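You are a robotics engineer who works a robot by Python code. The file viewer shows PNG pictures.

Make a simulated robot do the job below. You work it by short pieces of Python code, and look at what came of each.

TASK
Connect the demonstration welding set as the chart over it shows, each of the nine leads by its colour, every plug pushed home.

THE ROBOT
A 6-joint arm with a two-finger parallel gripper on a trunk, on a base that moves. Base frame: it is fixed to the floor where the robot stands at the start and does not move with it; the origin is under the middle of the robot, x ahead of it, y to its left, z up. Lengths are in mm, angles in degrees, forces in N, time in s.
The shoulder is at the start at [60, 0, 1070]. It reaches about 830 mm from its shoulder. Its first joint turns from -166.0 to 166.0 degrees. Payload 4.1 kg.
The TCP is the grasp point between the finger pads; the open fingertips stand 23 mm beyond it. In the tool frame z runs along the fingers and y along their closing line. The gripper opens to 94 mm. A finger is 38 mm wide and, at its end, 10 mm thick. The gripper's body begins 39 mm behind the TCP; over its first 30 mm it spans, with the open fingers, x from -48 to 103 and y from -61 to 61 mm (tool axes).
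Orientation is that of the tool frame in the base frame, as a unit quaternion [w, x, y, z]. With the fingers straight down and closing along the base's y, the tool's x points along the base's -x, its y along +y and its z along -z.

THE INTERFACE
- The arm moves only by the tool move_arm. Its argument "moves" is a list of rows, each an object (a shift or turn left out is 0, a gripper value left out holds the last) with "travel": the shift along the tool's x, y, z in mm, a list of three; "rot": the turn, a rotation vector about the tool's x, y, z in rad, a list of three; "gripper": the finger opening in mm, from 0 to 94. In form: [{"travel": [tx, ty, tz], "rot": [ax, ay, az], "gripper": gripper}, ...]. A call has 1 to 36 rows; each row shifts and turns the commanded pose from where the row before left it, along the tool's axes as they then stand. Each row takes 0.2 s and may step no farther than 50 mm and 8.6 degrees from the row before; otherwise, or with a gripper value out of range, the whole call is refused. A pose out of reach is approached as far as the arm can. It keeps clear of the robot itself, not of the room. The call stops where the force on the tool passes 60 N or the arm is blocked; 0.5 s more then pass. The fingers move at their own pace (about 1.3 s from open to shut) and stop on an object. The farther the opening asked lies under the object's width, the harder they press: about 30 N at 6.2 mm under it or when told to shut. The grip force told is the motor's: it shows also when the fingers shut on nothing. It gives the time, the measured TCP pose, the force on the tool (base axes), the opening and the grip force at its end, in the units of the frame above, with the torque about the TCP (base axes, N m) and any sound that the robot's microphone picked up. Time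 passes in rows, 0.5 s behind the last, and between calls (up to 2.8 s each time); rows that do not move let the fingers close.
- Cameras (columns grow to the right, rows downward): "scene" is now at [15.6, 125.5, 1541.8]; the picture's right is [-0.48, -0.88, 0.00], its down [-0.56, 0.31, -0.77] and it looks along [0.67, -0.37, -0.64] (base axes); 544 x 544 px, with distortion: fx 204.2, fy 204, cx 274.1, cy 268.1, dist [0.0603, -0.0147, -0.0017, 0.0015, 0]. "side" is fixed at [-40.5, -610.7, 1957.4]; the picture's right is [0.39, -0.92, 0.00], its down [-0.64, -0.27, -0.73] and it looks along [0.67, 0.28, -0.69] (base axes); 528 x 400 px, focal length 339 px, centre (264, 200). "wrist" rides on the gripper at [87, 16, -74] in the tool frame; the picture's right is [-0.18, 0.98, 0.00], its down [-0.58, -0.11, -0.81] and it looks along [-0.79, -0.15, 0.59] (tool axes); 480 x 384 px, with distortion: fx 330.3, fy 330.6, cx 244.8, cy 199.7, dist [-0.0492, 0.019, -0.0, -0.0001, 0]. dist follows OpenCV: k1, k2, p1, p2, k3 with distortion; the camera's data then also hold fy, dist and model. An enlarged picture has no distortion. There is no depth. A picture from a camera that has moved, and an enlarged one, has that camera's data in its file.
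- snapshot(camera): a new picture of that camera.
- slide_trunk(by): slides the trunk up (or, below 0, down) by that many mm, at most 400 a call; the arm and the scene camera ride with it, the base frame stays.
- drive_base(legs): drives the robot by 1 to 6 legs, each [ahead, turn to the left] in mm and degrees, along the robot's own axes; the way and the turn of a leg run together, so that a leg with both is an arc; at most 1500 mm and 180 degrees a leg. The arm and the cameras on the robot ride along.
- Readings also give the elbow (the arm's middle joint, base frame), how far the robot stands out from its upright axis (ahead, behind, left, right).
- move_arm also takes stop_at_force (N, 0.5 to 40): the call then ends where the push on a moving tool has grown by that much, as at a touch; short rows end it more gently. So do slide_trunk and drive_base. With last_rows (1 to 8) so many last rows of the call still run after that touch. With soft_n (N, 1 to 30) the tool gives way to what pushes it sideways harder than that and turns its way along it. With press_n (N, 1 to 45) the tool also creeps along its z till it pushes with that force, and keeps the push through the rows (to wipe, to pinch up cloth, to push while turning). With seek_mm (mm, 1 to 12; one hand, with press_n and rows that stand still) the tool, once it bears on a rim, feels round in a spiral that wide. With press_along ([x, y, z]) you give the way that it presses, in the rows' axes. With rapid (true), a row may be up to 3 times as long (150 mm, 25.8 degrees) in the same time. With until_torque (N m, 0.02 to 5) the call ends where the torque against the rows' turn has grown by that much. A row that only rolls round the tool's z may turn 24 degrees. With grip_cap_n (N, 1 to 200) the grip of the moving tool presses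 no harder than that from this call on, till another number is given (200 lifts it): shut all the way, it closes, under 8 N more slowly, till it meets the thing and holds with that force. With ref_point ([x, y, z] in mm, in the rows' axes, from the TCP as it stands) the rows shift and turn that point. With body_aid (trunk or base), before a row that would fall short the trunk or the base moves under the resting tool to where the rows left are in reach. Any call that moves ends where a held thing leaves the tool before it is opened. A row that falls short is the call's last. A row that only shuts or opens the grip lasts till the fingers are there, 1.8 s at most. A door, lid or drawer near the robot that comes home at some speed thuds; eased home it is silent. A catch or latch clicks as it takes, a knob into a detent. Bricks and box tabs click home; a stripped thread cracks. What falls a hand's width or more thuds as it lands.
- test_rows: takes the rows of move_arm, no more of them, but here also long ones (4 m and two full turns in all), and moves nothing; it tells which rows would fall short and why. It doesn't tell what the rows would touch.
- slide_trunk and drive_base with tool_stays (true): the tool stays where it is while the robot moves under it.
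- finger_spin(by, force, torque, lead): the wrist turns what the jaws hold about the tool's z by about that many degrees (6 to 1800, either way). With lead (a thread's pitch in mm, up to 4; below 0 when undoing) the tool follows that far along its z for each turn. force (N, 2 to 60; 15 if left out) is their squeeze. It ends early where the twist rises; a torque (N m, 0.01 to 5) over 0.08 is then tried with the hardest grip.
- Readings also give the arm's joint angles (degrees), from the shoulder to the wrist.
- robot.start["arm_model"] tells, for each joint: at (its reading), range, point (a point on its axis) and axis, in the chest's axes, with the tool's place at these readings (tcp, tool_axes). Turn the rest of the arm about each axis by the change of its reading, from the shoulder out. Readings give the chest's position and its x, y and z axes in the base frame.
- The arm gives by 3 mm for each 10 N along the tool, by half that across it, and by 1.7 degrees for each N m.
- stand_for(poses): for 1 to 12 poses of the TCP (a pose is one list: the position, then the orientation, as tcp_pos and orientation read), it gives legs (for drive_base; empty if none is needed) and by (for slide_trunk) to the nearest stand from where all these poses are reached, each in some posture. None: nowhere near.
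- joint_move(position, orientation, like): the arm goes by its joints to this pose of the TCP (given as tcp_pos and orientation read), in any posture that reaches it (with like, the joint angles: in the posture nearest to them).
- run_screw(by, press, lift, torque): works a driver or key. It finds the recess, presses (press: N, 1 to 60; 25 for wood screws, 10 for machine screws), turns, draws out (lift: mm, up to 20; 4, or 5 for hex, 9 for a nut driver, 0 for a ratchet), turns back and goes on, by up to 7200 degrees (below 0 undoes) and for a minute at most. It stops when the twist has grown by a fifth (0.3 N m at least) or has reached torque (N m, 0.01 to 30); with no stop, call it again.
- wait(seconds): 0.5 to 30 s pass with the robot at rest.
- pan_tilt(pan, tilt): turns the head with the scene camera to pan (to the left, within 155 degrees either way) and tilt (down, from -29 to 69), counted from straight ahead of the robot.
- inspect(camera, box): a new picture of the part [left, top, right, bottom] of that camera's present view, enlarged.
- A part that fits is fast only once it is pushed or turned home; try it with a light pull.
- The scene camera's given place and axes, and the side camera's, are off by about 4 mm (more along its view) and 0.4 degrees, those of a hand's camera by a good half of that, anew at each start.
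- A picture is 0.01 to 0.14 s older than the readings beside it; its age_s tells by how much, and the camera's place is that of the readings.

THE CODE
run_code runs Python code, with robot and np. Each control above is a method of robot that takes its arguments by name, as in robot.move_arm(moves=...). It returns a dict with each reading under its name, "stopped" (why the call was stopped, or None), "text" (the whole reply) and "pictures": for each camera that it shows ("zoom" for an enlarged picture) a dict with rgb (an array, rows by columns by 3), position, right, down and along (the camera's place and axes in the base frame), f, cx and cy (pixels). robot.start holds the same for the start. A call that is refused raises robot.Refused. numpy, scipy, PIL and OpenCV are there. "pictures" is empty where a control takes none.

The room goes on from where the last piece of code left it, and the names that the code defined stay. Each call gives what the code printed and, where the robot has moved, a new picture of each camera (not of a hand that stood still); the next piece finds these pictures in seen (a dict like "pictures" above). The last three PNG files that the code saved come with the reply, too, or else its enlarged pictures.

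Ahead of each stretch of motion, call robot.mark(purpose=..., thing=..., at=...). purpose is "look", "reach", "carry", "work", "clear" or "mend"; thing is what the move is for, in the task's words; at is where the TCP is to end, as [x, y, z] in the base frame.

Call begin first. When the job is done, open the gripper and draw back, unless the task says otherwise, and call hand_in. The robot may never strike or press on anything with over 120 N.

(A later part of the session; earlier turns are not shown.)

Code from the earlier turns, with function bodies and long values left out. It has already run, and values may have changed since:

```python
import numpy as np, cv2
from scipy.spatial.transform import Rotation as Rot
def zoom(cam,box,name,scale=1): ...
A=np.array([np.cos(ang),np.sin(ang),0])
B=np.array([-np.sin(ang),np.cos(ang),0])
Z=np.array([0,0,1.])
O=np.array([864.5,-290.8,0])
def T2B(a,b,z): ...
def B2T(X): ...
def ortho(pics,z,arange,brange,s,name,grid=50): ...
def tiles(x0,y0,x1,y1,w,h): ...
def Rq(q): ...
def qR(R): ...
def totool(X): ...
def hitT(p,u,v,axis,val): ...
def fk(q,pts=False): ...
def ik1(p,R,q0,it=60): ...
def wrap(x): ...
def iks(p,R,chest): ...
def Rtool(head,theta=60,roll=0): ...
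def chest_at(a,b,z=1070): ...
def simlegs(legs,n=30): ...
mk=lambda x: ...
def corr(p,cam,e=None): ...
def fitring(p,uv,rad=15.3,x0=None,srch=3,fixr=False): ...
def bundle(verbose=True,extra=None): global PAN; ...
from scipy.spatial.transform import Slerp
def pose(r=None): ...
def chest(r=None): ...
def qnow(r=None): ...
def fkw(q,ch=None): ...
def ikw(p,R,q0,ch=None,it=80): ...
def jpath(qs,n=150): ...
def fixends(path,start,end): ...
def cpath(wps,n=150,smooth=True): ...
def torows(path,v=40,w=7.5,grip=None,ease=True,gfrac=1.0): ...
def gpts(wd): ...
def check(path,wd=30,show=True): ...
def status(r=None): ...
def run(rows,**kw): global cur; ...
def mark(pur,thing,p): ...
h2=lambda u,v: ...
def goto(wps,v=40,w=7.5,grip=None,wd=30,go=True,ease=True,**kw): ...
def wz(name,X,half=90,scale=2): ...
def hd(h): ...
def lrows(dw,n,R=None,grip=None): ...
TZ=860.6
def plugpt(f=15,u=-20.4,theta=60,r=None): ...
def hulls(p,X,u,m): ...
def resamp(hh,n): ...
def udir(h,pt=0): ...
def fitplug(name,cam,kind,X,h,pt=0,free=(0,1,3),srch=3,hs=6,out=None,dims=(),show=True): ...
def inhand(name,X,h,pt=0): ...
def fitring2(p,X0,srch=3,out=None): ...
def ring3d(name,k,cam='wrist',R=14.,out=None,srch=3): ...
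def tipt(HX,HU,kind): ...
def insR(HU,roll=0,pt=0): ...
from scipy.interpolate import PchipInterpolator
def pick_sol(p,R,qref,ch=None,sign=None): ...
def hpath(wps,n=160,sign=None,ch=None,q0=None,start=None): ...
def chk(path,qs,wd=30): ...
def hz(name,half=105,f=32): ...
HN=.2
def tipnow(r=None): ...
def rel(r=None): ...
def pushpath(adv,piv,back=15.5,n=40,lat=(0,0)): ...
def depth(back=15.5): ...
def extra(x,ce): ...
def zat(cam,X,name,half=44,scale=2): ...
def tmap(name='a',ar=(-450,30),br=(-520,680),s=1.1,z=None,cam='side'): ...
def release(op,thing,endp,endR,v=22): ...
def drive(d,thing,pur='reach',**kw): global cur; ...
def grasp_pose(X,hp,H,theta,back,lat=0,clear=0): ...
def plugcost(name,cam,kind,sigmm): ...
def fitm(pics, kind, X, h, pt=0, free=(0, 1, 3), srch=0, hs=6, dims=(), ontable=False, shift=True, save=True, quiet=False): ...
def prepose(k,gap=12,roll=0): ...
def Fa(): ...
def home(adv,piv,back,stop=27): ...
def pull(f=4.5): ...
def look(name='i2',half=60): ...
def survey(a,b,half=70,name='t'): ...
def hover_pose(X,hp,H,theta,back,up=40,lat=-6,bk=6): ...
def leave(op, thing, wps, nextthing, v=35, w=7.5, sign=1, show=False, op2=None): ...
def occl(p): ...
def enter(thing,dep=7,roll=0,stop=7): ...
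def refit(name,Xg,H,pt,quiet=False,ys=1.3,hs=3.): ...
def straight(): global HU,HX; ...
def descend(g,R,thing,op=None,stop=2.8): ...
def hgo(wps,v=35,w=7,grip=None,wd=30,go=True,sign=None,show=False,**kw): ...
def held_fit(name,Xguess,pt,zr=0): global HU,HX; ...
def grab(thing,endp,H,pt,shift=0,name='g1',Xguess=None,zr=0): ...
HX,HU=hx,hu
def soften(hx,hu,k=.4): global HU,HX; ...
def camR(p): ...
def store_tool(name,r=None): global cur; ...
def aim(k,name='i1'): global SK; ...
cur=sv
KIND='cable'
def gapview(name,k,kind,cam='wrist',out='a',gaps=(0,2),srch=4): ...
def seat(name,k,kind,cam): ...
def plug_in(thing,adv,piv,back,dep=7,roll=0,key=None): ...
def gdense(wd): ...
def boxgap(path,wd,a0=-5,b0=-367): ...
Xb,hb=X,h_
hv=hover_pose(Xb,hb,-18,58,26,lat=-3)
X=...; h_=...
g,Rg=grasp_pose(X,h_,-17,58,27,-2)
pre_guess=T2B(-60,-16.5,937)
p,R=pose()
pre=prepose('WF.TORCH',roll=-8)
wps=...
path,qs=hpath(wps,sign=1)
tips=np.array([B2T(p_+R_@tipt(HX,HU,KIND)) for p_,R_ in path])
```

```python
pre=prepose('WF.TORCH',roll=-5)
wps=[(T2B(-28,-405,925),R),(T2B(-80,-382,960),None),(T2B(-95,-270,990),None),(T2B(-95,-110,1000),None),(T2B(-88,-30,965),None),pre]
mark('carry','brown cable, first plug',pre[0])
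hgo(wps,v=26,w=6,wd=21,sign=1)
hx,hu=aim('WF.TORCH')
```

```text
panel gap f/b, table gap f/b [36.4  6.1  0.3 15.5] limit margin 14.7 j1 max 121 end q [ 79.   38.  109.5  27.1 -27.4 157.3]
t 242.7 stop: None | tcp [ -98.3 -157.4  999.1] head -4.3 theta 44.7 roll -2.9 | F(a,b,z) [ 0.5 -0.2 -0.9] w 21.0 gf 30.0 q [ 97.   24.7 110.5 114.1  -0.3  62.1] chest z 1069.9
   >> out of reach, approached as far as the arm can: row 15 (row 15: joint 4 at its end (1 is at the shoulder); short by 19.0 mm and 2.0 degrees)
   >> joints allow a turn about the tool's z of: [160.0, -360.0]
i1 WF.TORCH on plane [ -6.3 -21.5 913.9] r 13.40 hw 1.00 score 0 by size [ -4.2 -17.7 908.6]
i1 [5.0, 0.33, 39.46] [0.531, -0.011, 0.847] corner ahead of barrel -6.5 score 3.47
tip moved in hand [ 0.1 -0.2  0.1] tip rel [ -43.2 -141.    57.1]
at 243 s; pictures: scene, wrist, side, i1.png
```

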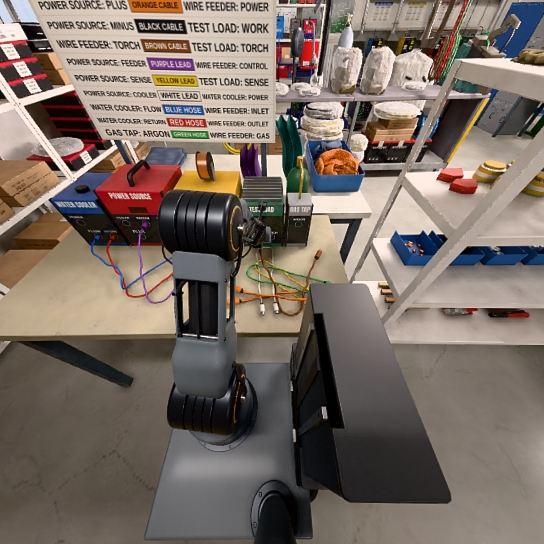

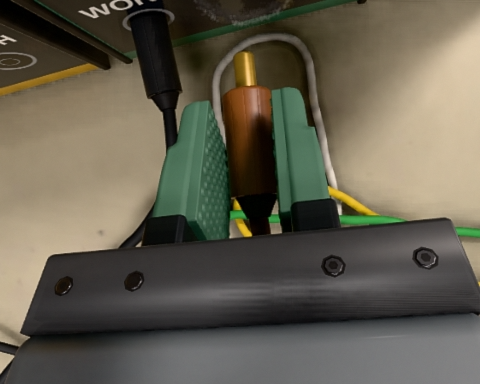

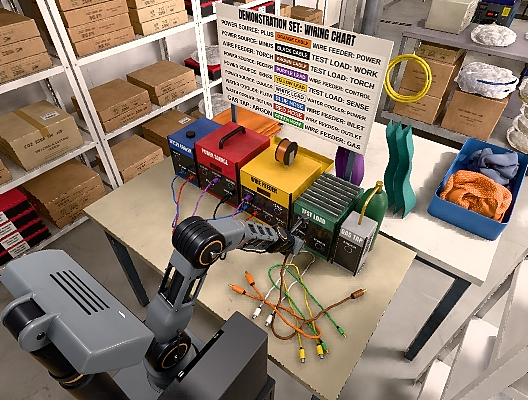

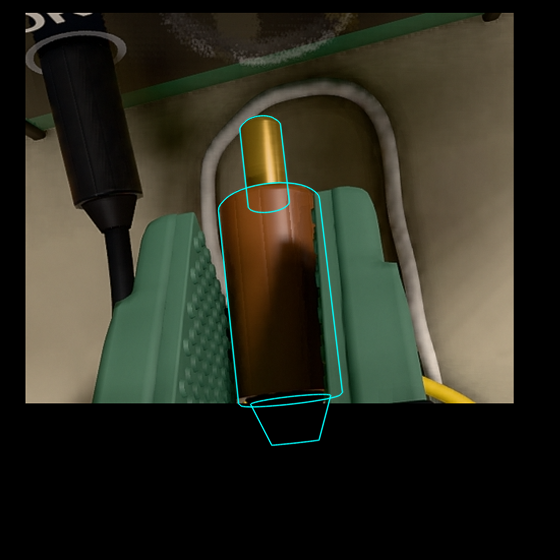

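```python
def jgo(ps,ws,n=120):
    # path given by TCP way points and wrist angles at each (first = present)
    cp,cR=chest();st=pose();q=ikw(*st,qnow(),(cp,cR))[0]
    ps=np.array([st[0]]+list(ps));ws=np.array([q[3:]]+list(ws));d=np.linalg.norm(np.diff(ps,axis=0),axis=1)+1e-3;s=np.r_[0,np.cumsum(d)];ss=np.linspace(0,s[-1],n)
    pp=PchipInterpolator(s,ps)(ss);ww=PchipInterpolator(s,ws)(ss);out=[];qs=[]
    for p,w_ in zip(pp,ww):
        q[3:]=w_;pl=cR.T@(p-cp)
        for _ in range(30):
            f,R,o,ax=fk(q,True);e=pl-f
            if np.linalg.norm(e)<.01: break
            J=np.cross(ax[:3],f-o[:3]).T;dq=np.linalg.solve(J.T@J+10*np.eye(3),J.T@e);q[:3]+=np.degrees(dq*min(1,.2/np.abs(dq).max()))
        out.append((cp+cR@f,cR@R));qs.append(q.copy())
    return out,np.array(qs)
print(qnow(),ikw(*pose(),qnow(),chest()))
qe=pick_sol(*pre,qnow(),sign=1)
path,qs=jgo([T2B(-96,-120,1000),T2B(-93,-70,990),T2B(-86,-26,960),pre[0]],[[110,-7,67],[80,-14,99],[45,-23,136],qe[3:]])
chk(path,qs,21)
print(np.array([np.r_[B2T(p),np.degrees(np.arccos(-R[2,2])),q] for (p,R),q in list(zip(path,qs))[::12]]))
rows=torows(path,18,4);print(len(rows),robot.test_rows(moves=rows)['text'])
```

```text
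[ 97.   24.7 110.5 114.1  -0.3  62.1] (array([ 96.8,  25. , 110.1, 109.3,  -0.5,  67.1]), np.float64(9.860538370276259e-06))
panel gap f/b, table gap f/b [36.4 54.1 44.9 60.1] limit margin 14.7 j1 max 97 end q [ 78.9  38.  109.5  27.1 -27.4 157.3]
[[ -97.2 -156.8  999.    44.8   96.8   25.   110.1  109.3   -0.5   67.1]
 [ -96.8 -139.4  999.8   44.1   94.1   24.8  109.9  109.9   -3.7   67. ]
 [ -96.1 -122.2 1000.    43.6   91.4   24.8  109.6  110.    -6.7   67. ]
 [ -95.3 -104.8  998.8   43.7   88.8   25.2  109.4  105.6   -9.2   71.7]
 [ -94.4  -87.5  995.2   45.    86.2   25.8  109.6   93.7  -11.4   84.4]
 [ -93.1  -71.2  990.4   46.9   83.8   26.7  110.1   80.8  -13.8   98.1]
 [ -91.8  -55.   983.6   49.1   81.5   28.1  110.6   69.7  -16.6  109.7]
 [ -90.3  -39.4  973.6   51.6   79.7   29.9  111.1   58.2  -19.6  121.7]
 [ -86.9  -27.5  962.1   54.1   78.6   32.1  111.3   46.9  -22.5  133.9]
 [ -80.5  -19.9  949.3   56.3   78.5   34.9  110.7   36.4  -25.1  146. ]]
12 every row is in reach
at 243 s; pictures: scene, wrist, side
```

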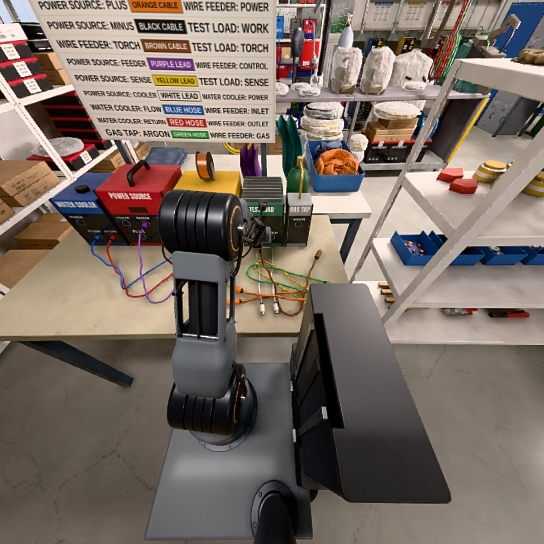

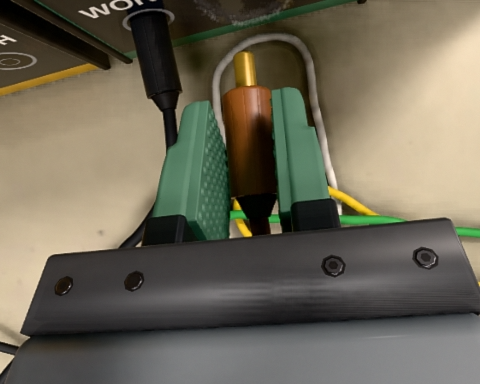

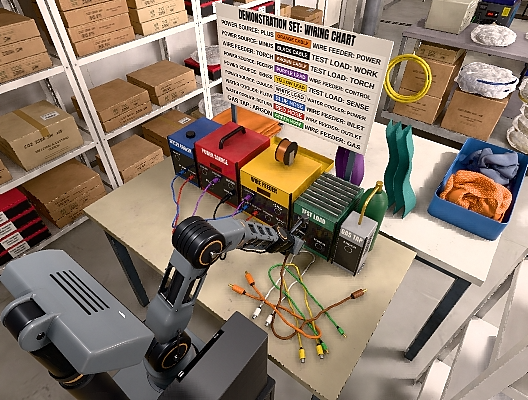

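```python
mark('carry','brown cable, first plug',pre[0]);run(rows)
if np.linalg.norm(pose()[0]-pre[0])<5: hx,hu=aim('WF.TORCH')
```

```text
t 245.5 stop: None | tcp [-73.7 -15.8 936. ] head 0.3 theta 58.0 roll -4.6 | F(a,b,z) [ 0.2 -1.  -0.9] w 21.0 gf 29.9 q [ 79.2  37.6 110.1  25.9 -27.4 158.5] chest z 1069.9
   >> joints allow a turn about the tool's z of: [10.0, -330.0]
i1 WF.TORCH on plane [ -6.3 -18.2 923.8] r 13.25 hw 1.17 score 80 by size [ -3.2 -18.1 918.9]
i1 [5.0, 0.42, 39.55] [0.532, -0.018, 0.847] corner ahead of barrel -6.6 score 3.20
tip moved in hand [ 0.1 -0.2  0.2] tip rel [-15.3   0.4   1.1]
at 245 s; pictures: scene, wrist, side, i1.png
```

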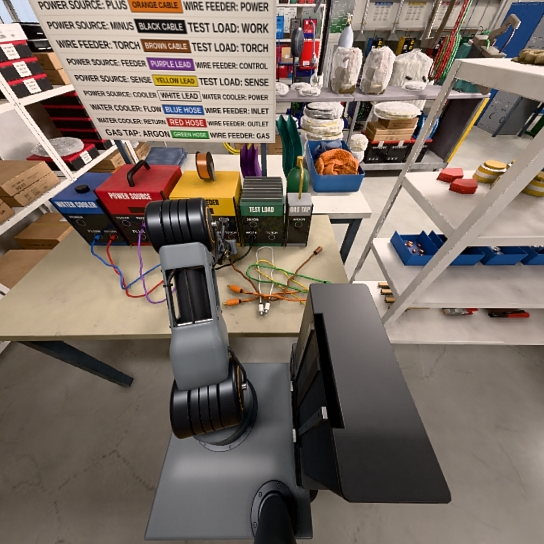

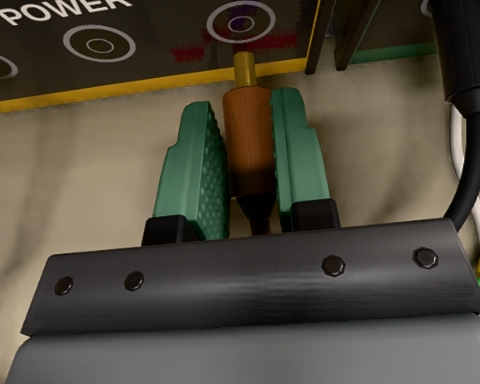

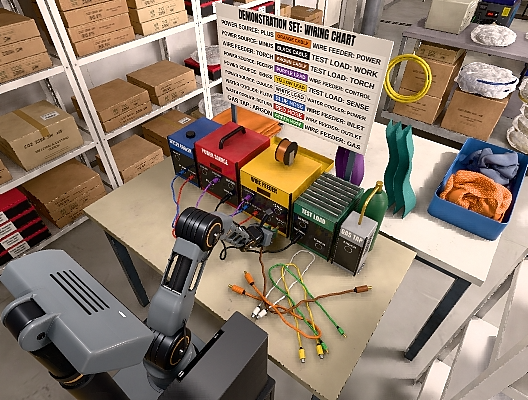

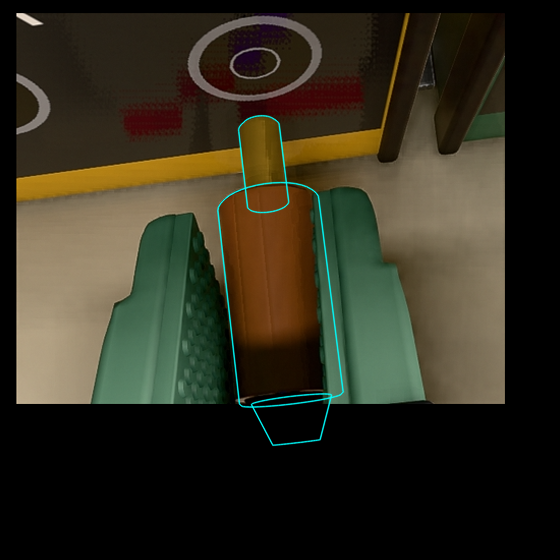

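```python
soften(hx,hu)
plug_in('brown cable, first plug',22.5,0,30,dep=9,roll=-5,key='WF.TORCH')
```

```text
t 247.9 stop: None | tcp [-53.7 -16.3 935.3] head 0.1 theta 57.9 roll -5.3 | F(a,b,z) [-5.  -0.5 -1.2] w 21.0 gf 30.1 q [ 79.5  40.3 104.8  29.2 -25.  154.5] chest z 1070.4
   >> joints allow a turn about the tool's z of: [20.0, -320.0]
tip rel [ 3.6  0.3 -0.4]
t 250.5 stop: None | tcp [-41.2 -16.1 935.4] head 0.1 theta 56.8 roll -5.4 | F(a,b,z) [-29.2  -3.2   0.7] w 21.3 gf 29.9 q [ 79.9  42.  100.8  32.5 -21.8 150.6] chest z 1069.2
   >> joints allow a turn about the tool's z of: [20.0, -320.0]
   >> heard: snap
depth [15.7  0.1 -0.3] [0.07, 0.52, -0.03]
t 251.6 stop: None | tcp [-41.6 -16.2 934.9] head 0.1 theta 58.0 roll -5.3 | F(a,b,z) [ 6.4 -1.  -2.4] w 20.9 gf 30.2 q [ 79.8  41.6 102.2  29.5 -24.  153.8] chest z 1070.1
   >> mean force: [5.75, -1.43, -2.06]
   >> joints allow a turn about the tool's z of: [20.0, -320.0]
[-1.2  2.9]
at 252 s; pictures: scene, wrist, side, i2.png
```

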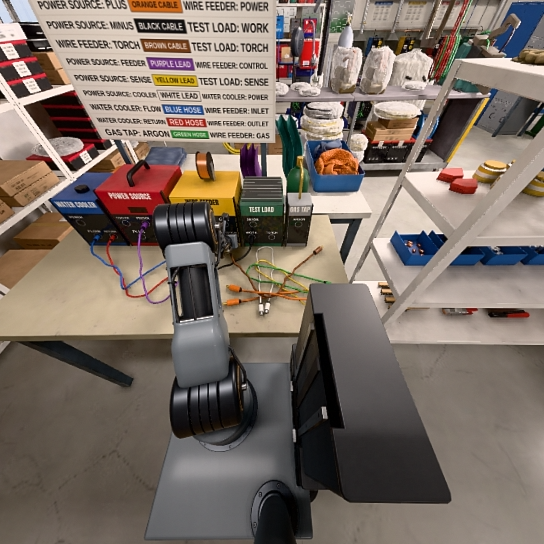

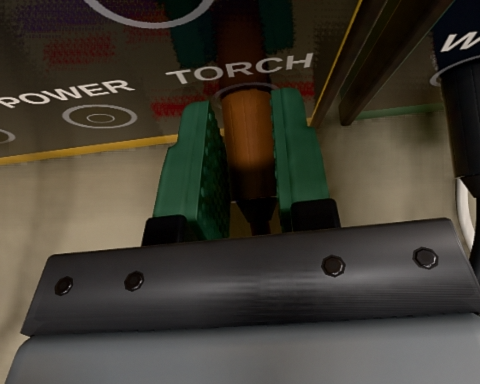

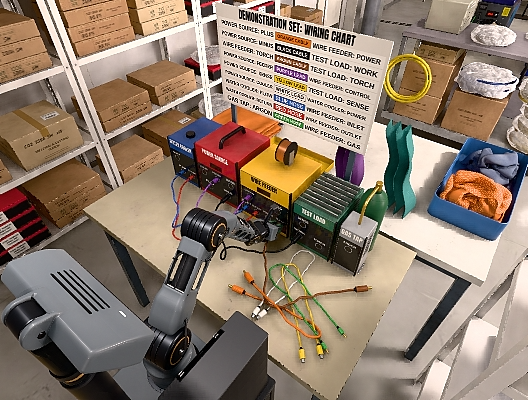

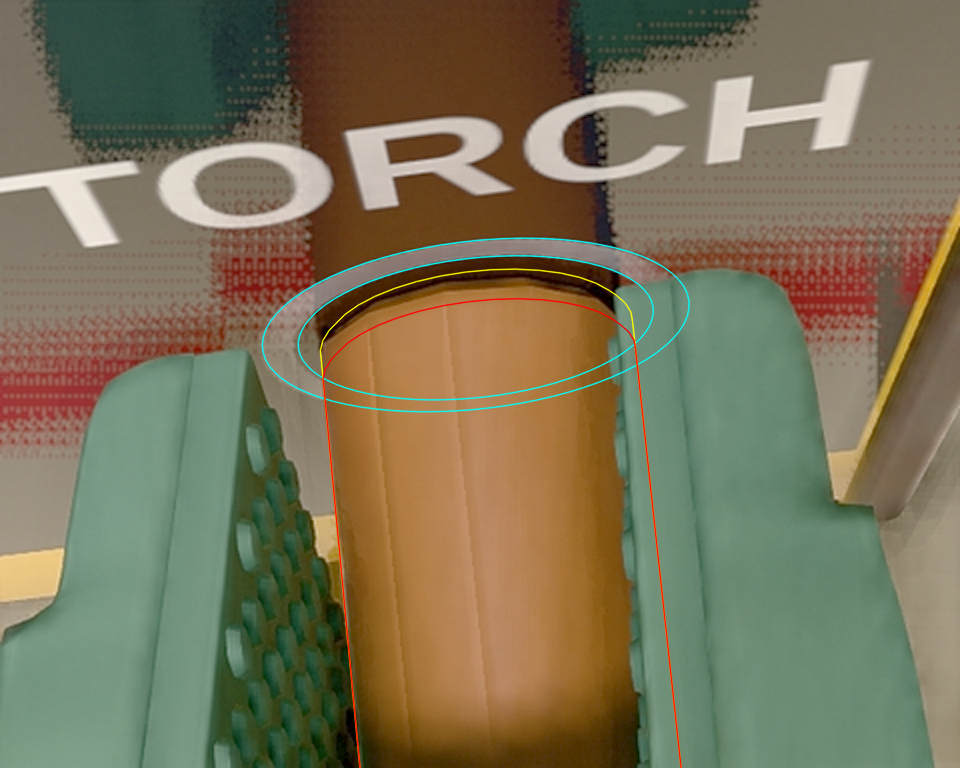

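```python
_=tmap(br=(-520,200),s=1.9)
```

```text
at 252 s; pictures: a.png
```

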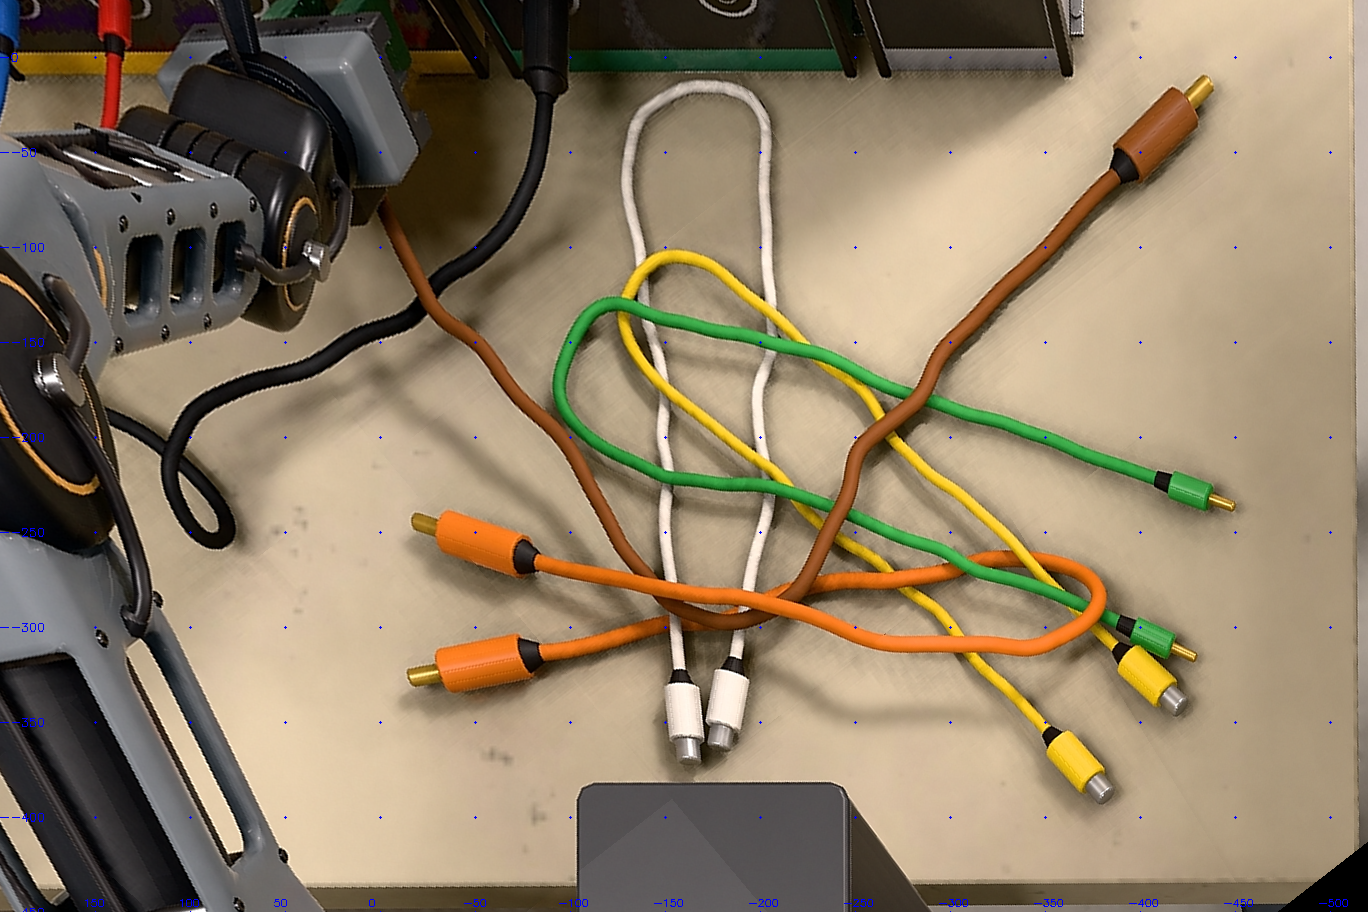

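```python
survey(-265,-70,80)
Xb,hb,pb_=fitm([('t1','side'),('t2','scene')],KIND,T2B(-249,-32,TZ+11),74,0,free=(0,1,3,4),srch=3,hs=3,ontable=True)
```

```text
t1 barrel front [-251.6  -37.3  871.6] head 70.8 pitch -2.3 score 10.31 {} [ 1.5 -0.9]
at 252 s; pictures: survey_t.png, fit_t1.png
```

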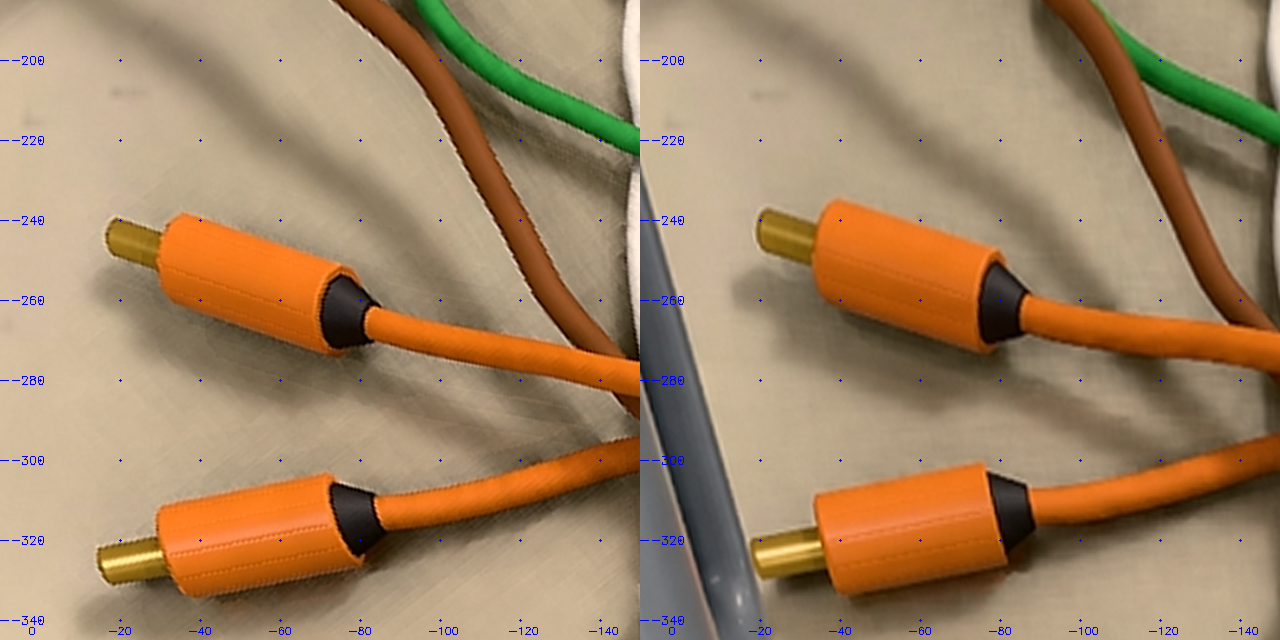

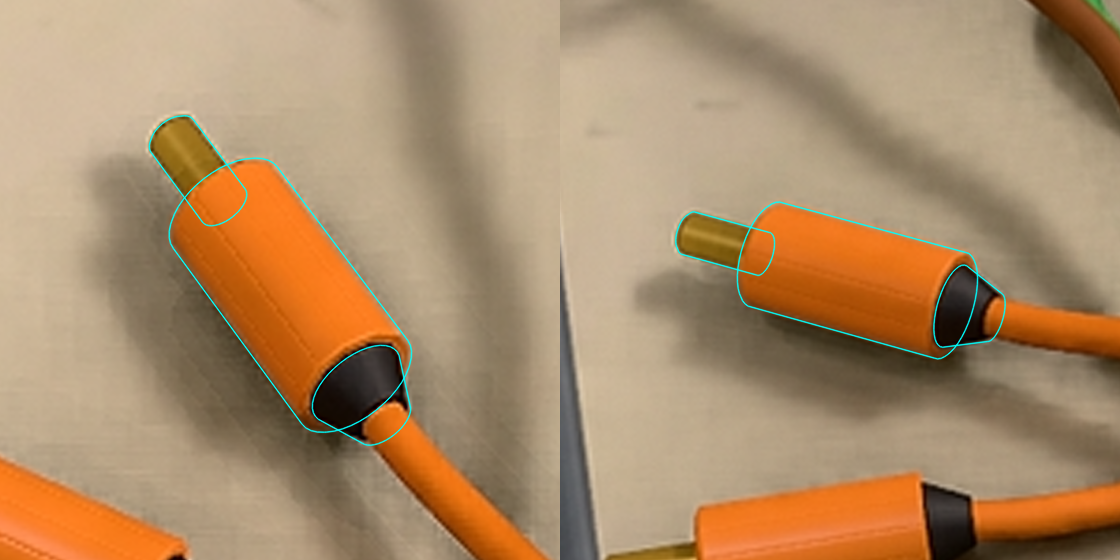

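```python
def seg_s(path,v,w):
    ps=np.array([x[0] for x in path]);Rs=Rot.from_matrix(np.array([x[1] for x in path]))
    d=np.maximum(np.linalg.norm(np.diff(ps,axis=0),axis=1)/v,np.degrees((Rs[:-1].inv()*Rs[1:]).magnitude())/w)+1e-9
    return ps,Rs,np.r_[0,np.cumsum(d)]
def rows_at(ps,Rs,s,ss,grip=None):
    ss=np.clip(ss,0,s[-1]);pp=np.stack([np.interp(ss,s,ps[:,i]) for i in range(3)],1);RR=Slerp(s,Rs)(ss).as_matrix();rows=[]
    for i in range(len(ss)-1):
        row={'travel':[float(x) for x in RR[i].T@(pp[i+1]-pp[i])],'rot':[float(x) for x in Rot.from_matrix(RR[i].T@RR[i+1]).as_rotvec()]}
        if grip is not None: row['gripper']=float(grip)
        rows.append(row)
    return rows
def srows(path,qs,v=35,w=7,grip=None,gap=3.6):
    # rows for a path; where the wrist passes its straight posture, one row spans that place
    w2=qs[:,4];c=np.where(np.sign(w2[1:])!=np.sign(w2[:-1]))[0]
    if len(c)!=1: return torows(path,v,w,grip)
    ps,Rs,s=seg_s(path,v,w);i=j=c[0]
    while i>0 and abs(w2[i])<gap: i-=1
    j+=1
    while j<len(w2)-1 and abs(w2[j])<gap: j+=1
    def ok(i,j): return np.linalg.norm(ps[j]-ps[i])<49 and np.degrees((Rs[int(i)].inv()*Rs[int(j)]).magnitude())<8.4
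    while not ok(i,j):
        if abs(w2[i])>abs(w2[j]): i+=1
        else: j-=1
    print('crossing joint5 %.1f -> %.1f, joint4 %.0f, step %.0f mm'%(w2[i],w2[j],qs[i,3],np.linalg.norm(ps[j]-ps[i])))
    def part(L):
        if L<1e-6: return np.array([])
        n=max(1,int(np.ceil(L+(.9 if L>1 else 0))));wt=np.ones(n)
        if n>=3: wt[0]=.35;wt[1]=.75
        return wt/wt.sum()*L
    ss=np.r_[0,np.cumsum(np.r_[part(s[i]),s[j]-s[i],part(s[-1]-s[j])[::-1]])]
    return rows_at(ps,Rs,s,ss,grip)
def shw(path,qs,k=16): print(np.array([np.r_[B2T(p_),np.degrees(np.arctan2(R_[:,1]@A,-R_[:,1]@B)),np.degrees(np.arccos(-R_[2,2])),q] for (p_,R_),q in list(zip(path,qs))[::k]+[(path[-1],qs[-1])]]))
hv=hover_pose(Xb,hb,hb,55,28,lat=-5,up=45)
p,R=pose();up=(p-hd(HN)*18+Z*24,R)
path,qs=hpath([up,(T2B(-130,-40,1010),None),(T2B(-230,-75,990),None),hv],sign=1);chk(path,qs,34);shw(path,qs)
rows=srows(path,qs,35,7.5);print(len(rows),robot.test_rows(moves=rows)['text'])
for (a,b,z,h,t) in[(-280,-300,1600,0,110),(-280,-300,1600,-15,110),(-280,-330,1600,-20,120),(-260,-280,1600,0,120),(-280,-300,1600,20,120)]:
    pp,RR=T2B(a,b,z),Rtool(h,t);print((a,b,z,h,t),iks(pp,RR,chest()))
```

```text
panel gap f/b, table gap f/b [ 2.9 29.6 44.4 60.4] limit margin 18.0 j1 max 110 end q [110.4  29.2 125.7  72.7  59.1  29.6]
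[[ -38.9  -16.1  935.8    0.1   58.1   79.9   41.8  101.6   29.7  -23.6  153.6]
 [ -56.6  -16.1  959.5    0.1   58.1   79.5   36.5  106.3   31.3  -23.2  152.3]
 [ -77.6  -22.4  980.8    0.5   57.1   79.7   30.8  111.1   33.6  -21.5  148.9]
 [-101.6  -30.4 1000.2    2.5   54.8   80.5   24.6  115.7   36.5  -17.8  142.8]
 [-126.9  -39.  1009.9    6.7   50.8   81.8   19.4  119.6   39.9  -12.1  134.1]
 [-154.6  -48.6 1008.6   13.6   45.    84.1   15.3  123.    43.9   -4.6  122.7]
 [-185.1  -59.8 1004.    22.8   38.9   87.7   11.8  126.2   48.5    4.8  108.8]
 [-213.3  -69.8  996.9   33.9   34.2   92.6    9.9  128.4   53.8   16.1   92.3]
 [-234.1  -76.   987.2   46.5   34.    98.4   11.2  128.9   59.6   29.1   73.3]
 [-249.8  -78.7  964.1   59.9   41.   104.8   17.9  127.9   66.1   43.8   51.9]
 [-260.8  -78.8  933.8   70.8   55.   110.4   29.2  125.7   72.7   59.1   29.6]]
crossing joint5 -4.0 -> 3.6, joint4 44, step 27 mm
16 every row is in reach
(-280, -300, 1600, 0, 110) [array([136.5,  -9. ,  77.8,  97.1,  43.1,  99.9]), array([136.5,  -9. ,  77.8, -82.9, -43.1, -80.1])]
(-280, -300, 1600, -15, 110) [array([129.1, -13.3,  81.8,  90.5,  22.3,  98.1]), array([129.1, -13.3,  81.8, -89.5, -22.3, -81.9])]
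(-280, -330, 1600, -20, 120) [array([130.2, -11.1,  85. , 130.9,  23. ,  57.1]), array([ 130.2,  -11.1,   85. ,  -49.1,  -23. , -122.9])]
(-260, -280, 1600, 0, 120) [array([129.2,  -9.3,  83.3, 118.5,  38.3,  77.3]), array([ 129.2,   -9.3,   83.3,  -61.5,  -38.3, -102.7])]
(-280, -300, 1600, 20, 120) [array([139.9,  -1.4,  75.2, 116.1,  64.6,  94.6]), array([139.9,  -1.4,  75.2, -63.9, -64.6, -85.4])]
at 252 s; pictures: scene, wrist, side
```

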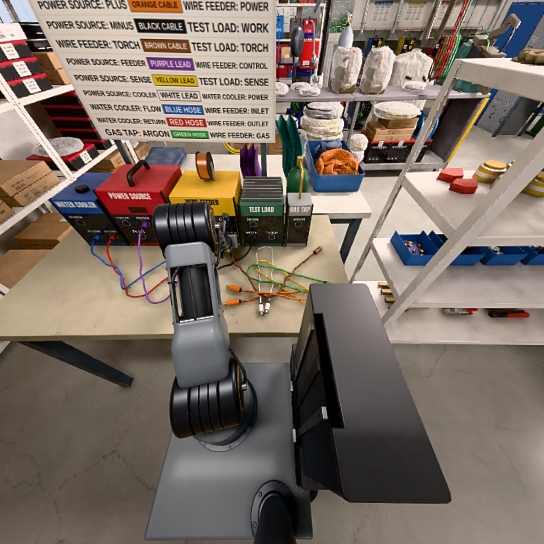

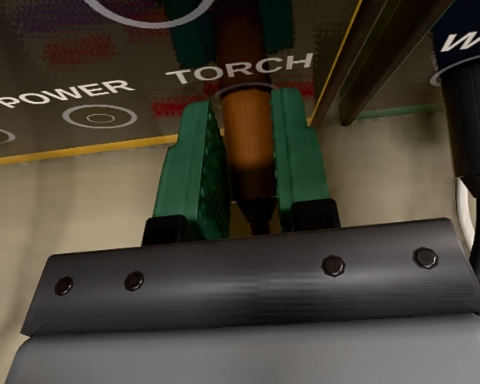

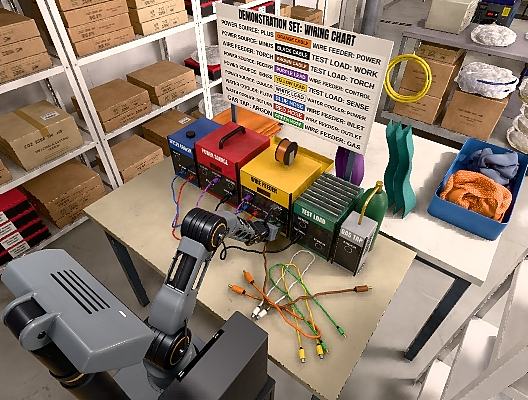

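```python
def leave(op,thing,wps,nextthing,v=35,w=7.5,sign=1,show=False,op2=None):
    p,R=pose();up=(p-hd(HN)*18+Z*24,R)
    path,qs=hpath([up]+wps,sign=sign);m=chk(path,qs,max(op,op2 or 0));assert m[1]>5 and m[2:].min()>5
    if show: shw(path,qs)
    rows=srows(path,qs,v,w);t=robot.test_rows(moves=rows[:36])['text'];assert 'every row' in t,t
    if op2:
        for r_ in rows[4:]: r_['gripper']=float(op2)
    mark('clear',thing,up[0]);run([{'gripper':float(op)}])
    mark('reach',nextthing,wps[-1][0]);return run(rows)
def hgo(wps,v=35,w=7,grip=None,wd=30,go=True,sign=None,show=False,**kw):
    path,qs=hpath(wps,sign=sign);m=chk(path,qs,wd);rows=srows(path,qs,v,w,grip)
    if show: shw(path,qs)
    t=robot.test_rows(moves=rows[:36])['text']
    if 'every row' not in t: print(len(rows),t);raise RuntimeError('reach')
    if go:
        assert m[:2].min()>0 and m[2:].min()>-3
        return run(rows,**kw)
    print(len(rows),'rows ok')
leave(34,'brown cable, first plug',[(T2B(-130,-40,1010),None),(T2B(-230,-75,990),None),hv],'orange cable, first plug')
if np.linalg.norm(pose()[0]-hv[0])<6:
    wz('k1',Xb-hd(hb)*12,100)
    X,h_,pt_=fitm([('k1','wrist'),('t1','side'),('t2','scene')],KIND,Xb,hb,-3,free=(0,1,3,4),srch=3,hs=3,ontable=True)
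```

```text
panel gap f/b, table gap f/b [ 2.9 29.6 44.4 60.4] limit margin 18.0 j1 max 110 end q [110.4  29.2 125.7  72.7  59.1  29.6]
crossing joint5 -4.0 -> 3.6, joint4 44, step 27 mm
t 252.8 stop: None | tcp [-41.5 -16.6 935.4] head 0.1 theta 58.0 roll -5.3 | F(a,b,z) [-0.1  0.1  0.2] w 33.9 gf 0.1 q [ 79.8  41.5 102.3  29.7 -23.9 153.6] chest z 1069.0
   >> mean force: [1.04, -0.43, -1.13]
   >> joints allow a turn about the tool's z of: [20.0, -320.0]
t 256.6 stop: None | tcp [-266.2  -75.8  932.8] head 70.5 theta 55.0 roll -0.1 | F(a,b,z) [-0.2  0.1  0.7] w 33.9 gf 0.0 q [110.5  28.6 127.   73.4  58.7  28.9] chest z 1069.0
   >> joints allow a turn about the tool's z of: [140.0, -200.0]
at 257 s; pictures: scene, wrist, side
```

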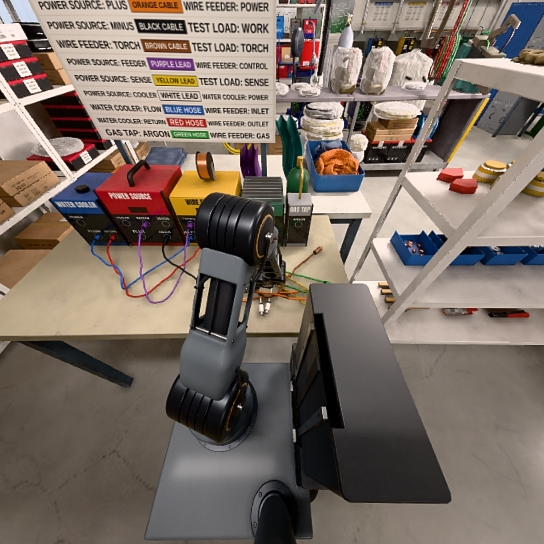

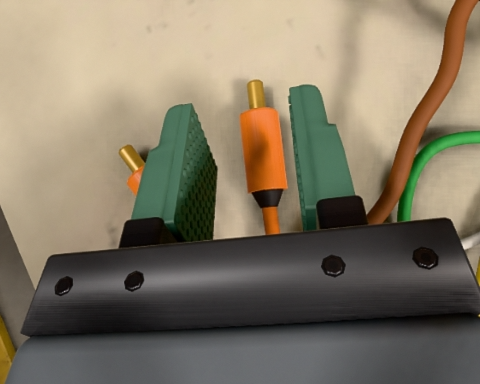

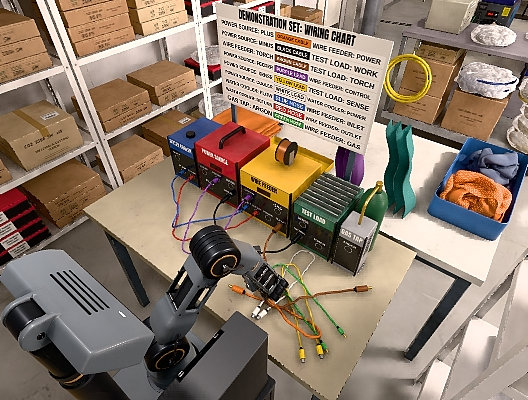

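```python
wz('k1',Xb-hd(hb)*12,100)
X,h_,pt_=fitm([('k1','wrist'),('t1','side'),('t2','scene')],KIND,Xb,hb,-3,free=(0,1,3,4),srch=3,hs=3,ontable=True)
X2,h2_,pt2_=fitm([('k1','wrist'),('t1','side'),('t2','scene')],KIND,X,h_,pt_,free=(0,1,2,3,4),srch=0,ontable=False,save=False)
```

```text
k1 barrel front [-251.   -38.6  871.6] head 70.9 pitch -1.6 score 15.01 {} [-1.3 -0.3  0.2 -0.5]
k1 barrel front [-251.   -38.1  869.7] head 71.0 pitch -1.7 score 15.45 {} [-1.  -1.   0.4 -1.5]
at 257 s; pictures: fit_k1.png
```

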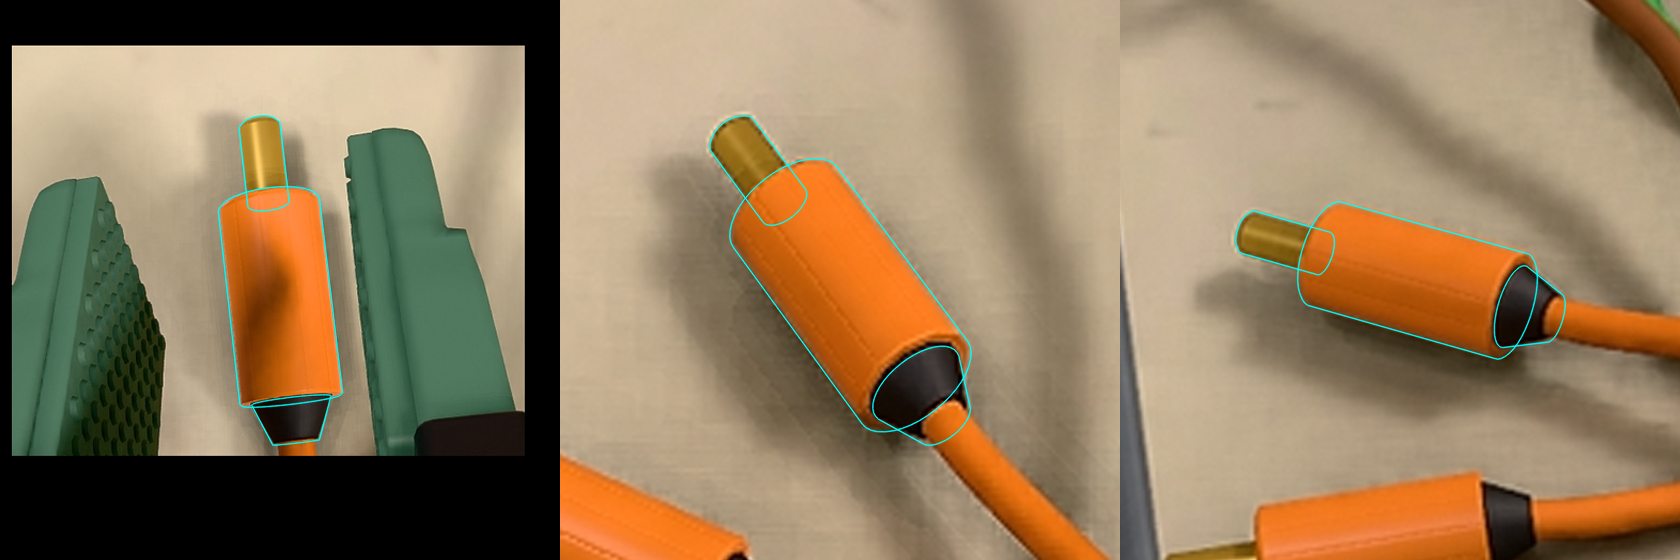

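```python
g,Rg=grasp_pose(X,h_,h_,53,28,0)
if descend(g,Rg,'orange cable, first plug'):
    grab('orange cable, first plug',T2B(-42,379.4,936),h_,-1,Xguess=X)
```

```text
t 259.2 stop: stopped in row 10: the force on the tool changed by as much as was asked; the commanded pose now lies on the row's line, as far along as the tool got | tcp [-264.4  -73.2  893.7] head 71.5 theta 52.9 roll -0.4 | F(a,b,z) [-0.3  0.6  1.5] w 33.9 gf 0.1 q [109.3  34.9 125.4  75.5  55.4  23.8] chest z 1069.0
   >> joints allow a turn about the tool's z of: [140.0, -190.0]
   >> stopped in row 10: the force on the tool changed by as much as was asked; the commanded pose now lies on the row's line, as far along as the tool got
above aim by 4.6
at 259 s; pictures: scene, wrist, side
```

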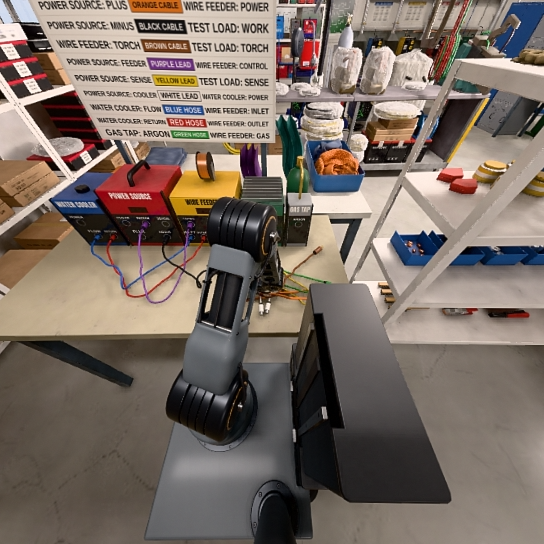

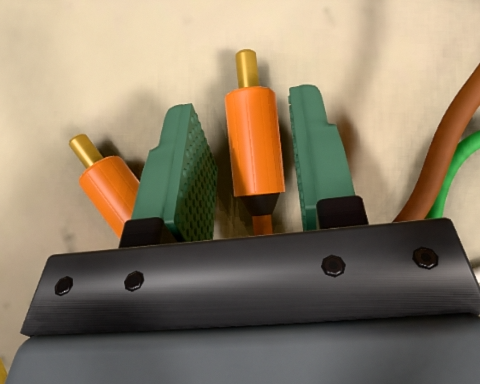

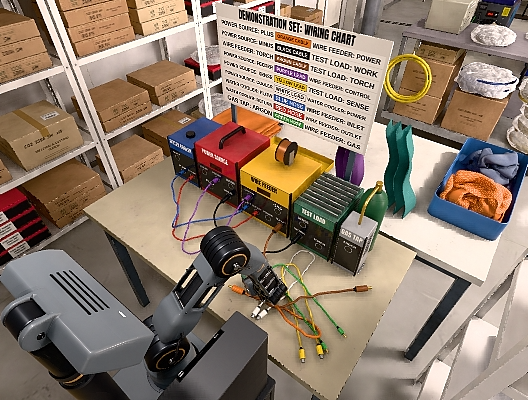

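```python
print(cur['torque'],np.array(cur['torque'])@hd(h_+90))
g,Rg=grasp_pose(X,h_,h_,49,29,0)
mark('reach','orange cable, first plug',g)
rows=torows(cpath([pose(),(g+Z*2,Rg)]),3,1.5,ease=False)+lrows(-Z*4.5,4,Rg)
run(rows,stop_at_force=3.5);dz=pose()[0][2]-g[2];print(dz,np.array(cur['torque'])@hd(h_+90))
if dz<2.2:
    grab('orange cable, first plug',T2B(-42,379.4,936),h_,-1,Xguess=X)
```

```text
[-0.09, 0.05, 0.02] 0.10254408791075532
t 261.2 stop: stopped in row 7: the force on the tool changed by as much as was asked; the commanded pose now lies on the row's line, as far along as the tool got | tcp [-261.2  -71.3  889.2] head 70.8 theta 49.0 roll 0.2 | F(a,b,z) [-0.1  0.2  1.4] w 33.9 gf 0.0 q [107.5  34.1 125.3  74.7  51.6  26.9] chest z 1069.0
   >> joints allow a turn about the tool's z of: [140.0, -200.0]
   >> stopped in row 7: the force on the tool changed by as much as was asked; the commanded pose now lies on the row's line, as far along as the tool got
-0.30054298485833897 0.01919885475010031
t 262.2 stop: None | tcp [-261.2  -71.4  889.2] head 70.8 theta 49.0 roll 0.2 | F(a,b,z) [ 0.2 -0.6  0.4] w 20.8 gf 30.0 q [107.5  34.1 125.3  74.6  51.5  26.9] chest z 1069.0
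   >> mean force: [0.13, 0.12, 0.47]
   >> joints allow a turn about the tool's z of: [140.0, -200.0]
g1 [7.42, 0.01, 35.9] [0.641, -0.017, 0.767] corner ahead of barrel -2.5 score 3.72
at 262 s; pictures: scene, wrist, side, g1.png
```

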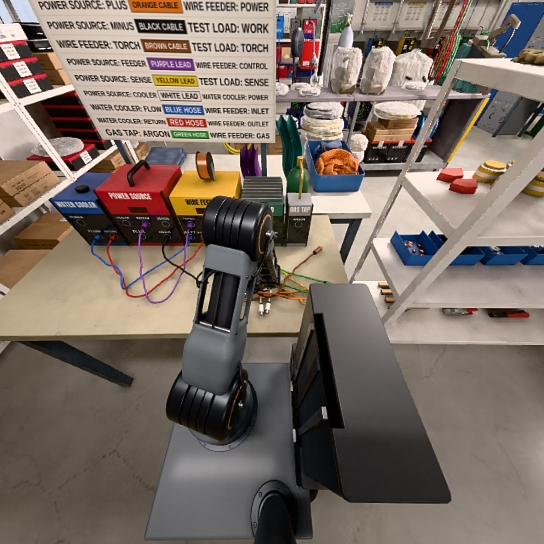

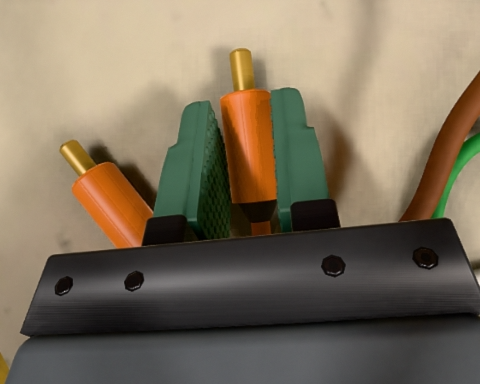

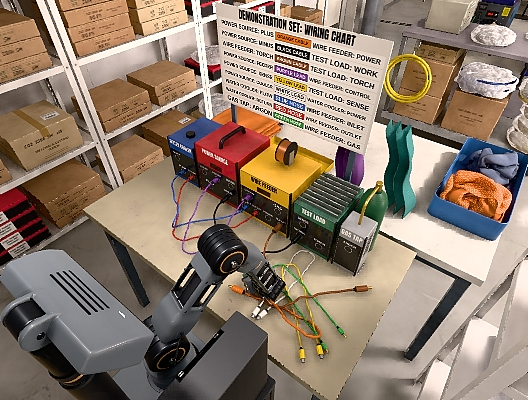

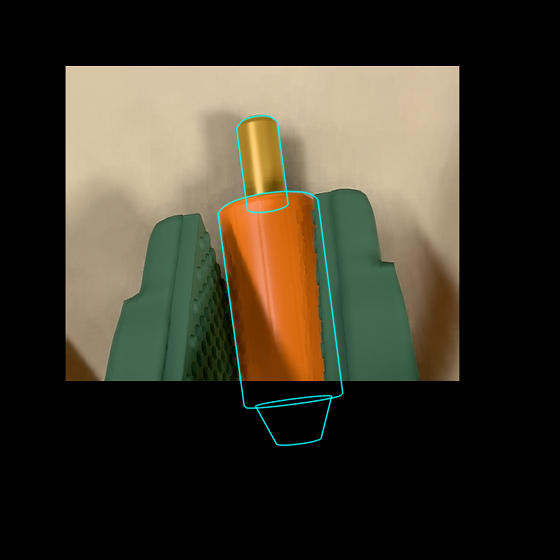

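```python
straight();p,R=pose()
wps=[(T2B(-262,-80,950),R),(T2B(-262,-150,1085),Rtool(40,65)),(T2B(-265,-255,1220),Rtool(5,85)),(T2B(-275,-300,1380),Rtool(-10,100))]
path,qs=hpath(wps,sign=1);shw(path,qs,12)
rows=srows(path,qs,30,6);print(len(rows),robot.test_rows(moves=rows)['text'])
wps2=wps+[(T2B(-280,-300,1600),Rtool(-12,112))]
path,qs=hpath(wps2,sign=1);rows=srows(path,qs,40,8);print(len(rows),robot.test_rows(moves=rows[:36])['text'])
```

```text
[[-260.6  -70.1  890.2   70.7   49.1  107.3   33.9  125.2   74.7   51.6   27.3]
 [-261.6  -76.   931.6   71.9   48.8  108.1   27.1  125.4   68.    54.2   35.1]
 [-262.4  -86.3  970.9   67.8   50.3  110.2   20.4  127.2   67.7   56.1   40.1]
 [-262.4 -103.4 1008.7   59.5   54.   113.7   14.2  129.6   71.6   57.8   43.9]
 [-262.1 -124.8 1045.3   49.9   59.1  117.8    8.4  132.    77.6   59.1   46.9]
 [-262.  -147.3 1080.7   41.    64.4  121.5    3.1  133.9   83.8   59.7   48.9]
 [-262.2 -171.8 1114.4   32.2   69.4  124.8   -1.7  135.2   90.2   59.1   50. ]
 [-262.4 -200.5 1146.1   22.3   74.6  127.7   -5.8  136.1   97.9   57.    50.7]
 [-263.1 -228.5 1177.9   13.2   79.6  129.7   -9.1  136.   105.4   54.1   51.3]
 [-264.5 -250.9 1211.4    6.3   84.   131.   -12.   134.8  111.2   51.2   52.1]
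 [-266.7 -266.5 1247.9    1.4   88.   131.6  -14.6  132.6  114.8   48.4   53.1]
 [-268.9 -280.1 1286.5   -2.8   91.9  132.   -16.6  129.6  118.1   45.3   54.3]
 [-271.3 -291.3 1327.    -6.4   95.7  132.1  -18.2  125.8  120.6   42.    55.7]
 [-274.2 -298.8 1369.2   -9.4   99.2  132.   -19.3  121.3  122.    38.5   57.2]
 [-275.  -300.  1380.   -10.   100.   131.9  -19.5  120.1  122.2   37.6   57.6]]
23 every row is in reach
23 every row is in reach
at 262 s; pictures: scene, wrist, side
```

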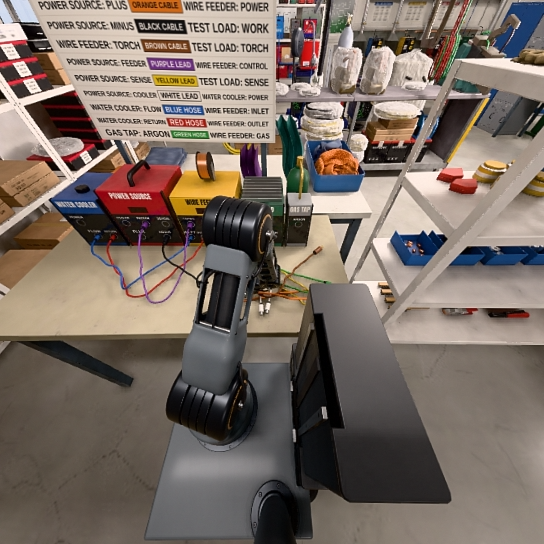

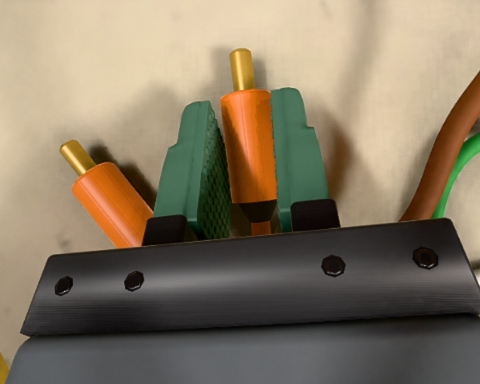

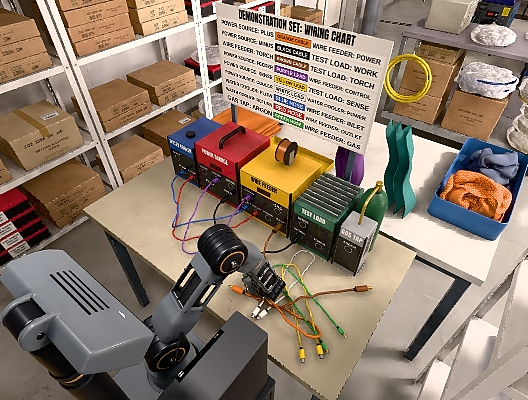

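```python
wps=[(T2B(-262,-80,950),R),(T2B(-262,-150,1085),Rtool(38,65)),(T2B(-265,-255,1220),Rtool(3,85)),(T2B(-275,-300,1380),Rtool(-12,100))]
path,qs=hpath(wps,sign=1);rows=srows(path,qs,28,6);assert 'every row' in robot.test_rows(moves=rows)['text']
mark('carry','orange cable, first plug',wps[-1][0]);run(rows)
_=zoom('side',[215,200,395,380],'z',2)
```

```text
t 267.5 stop: None | tcp [-276.3 -299.8 1380.3] head -12.1 theta 100.1 roll -0.1 | F(a,b,z) [ 0.7  0.4 -2.3] w 20.8 gf 29.9 q [131.  -20.3 120.8 125.1  35.   54.6] chest z 1069.0
   >> joints allow a turn about the tool's z of: [110.0, -220.0]
at 268 s; pictures: scene, wrist, side, z.png
```

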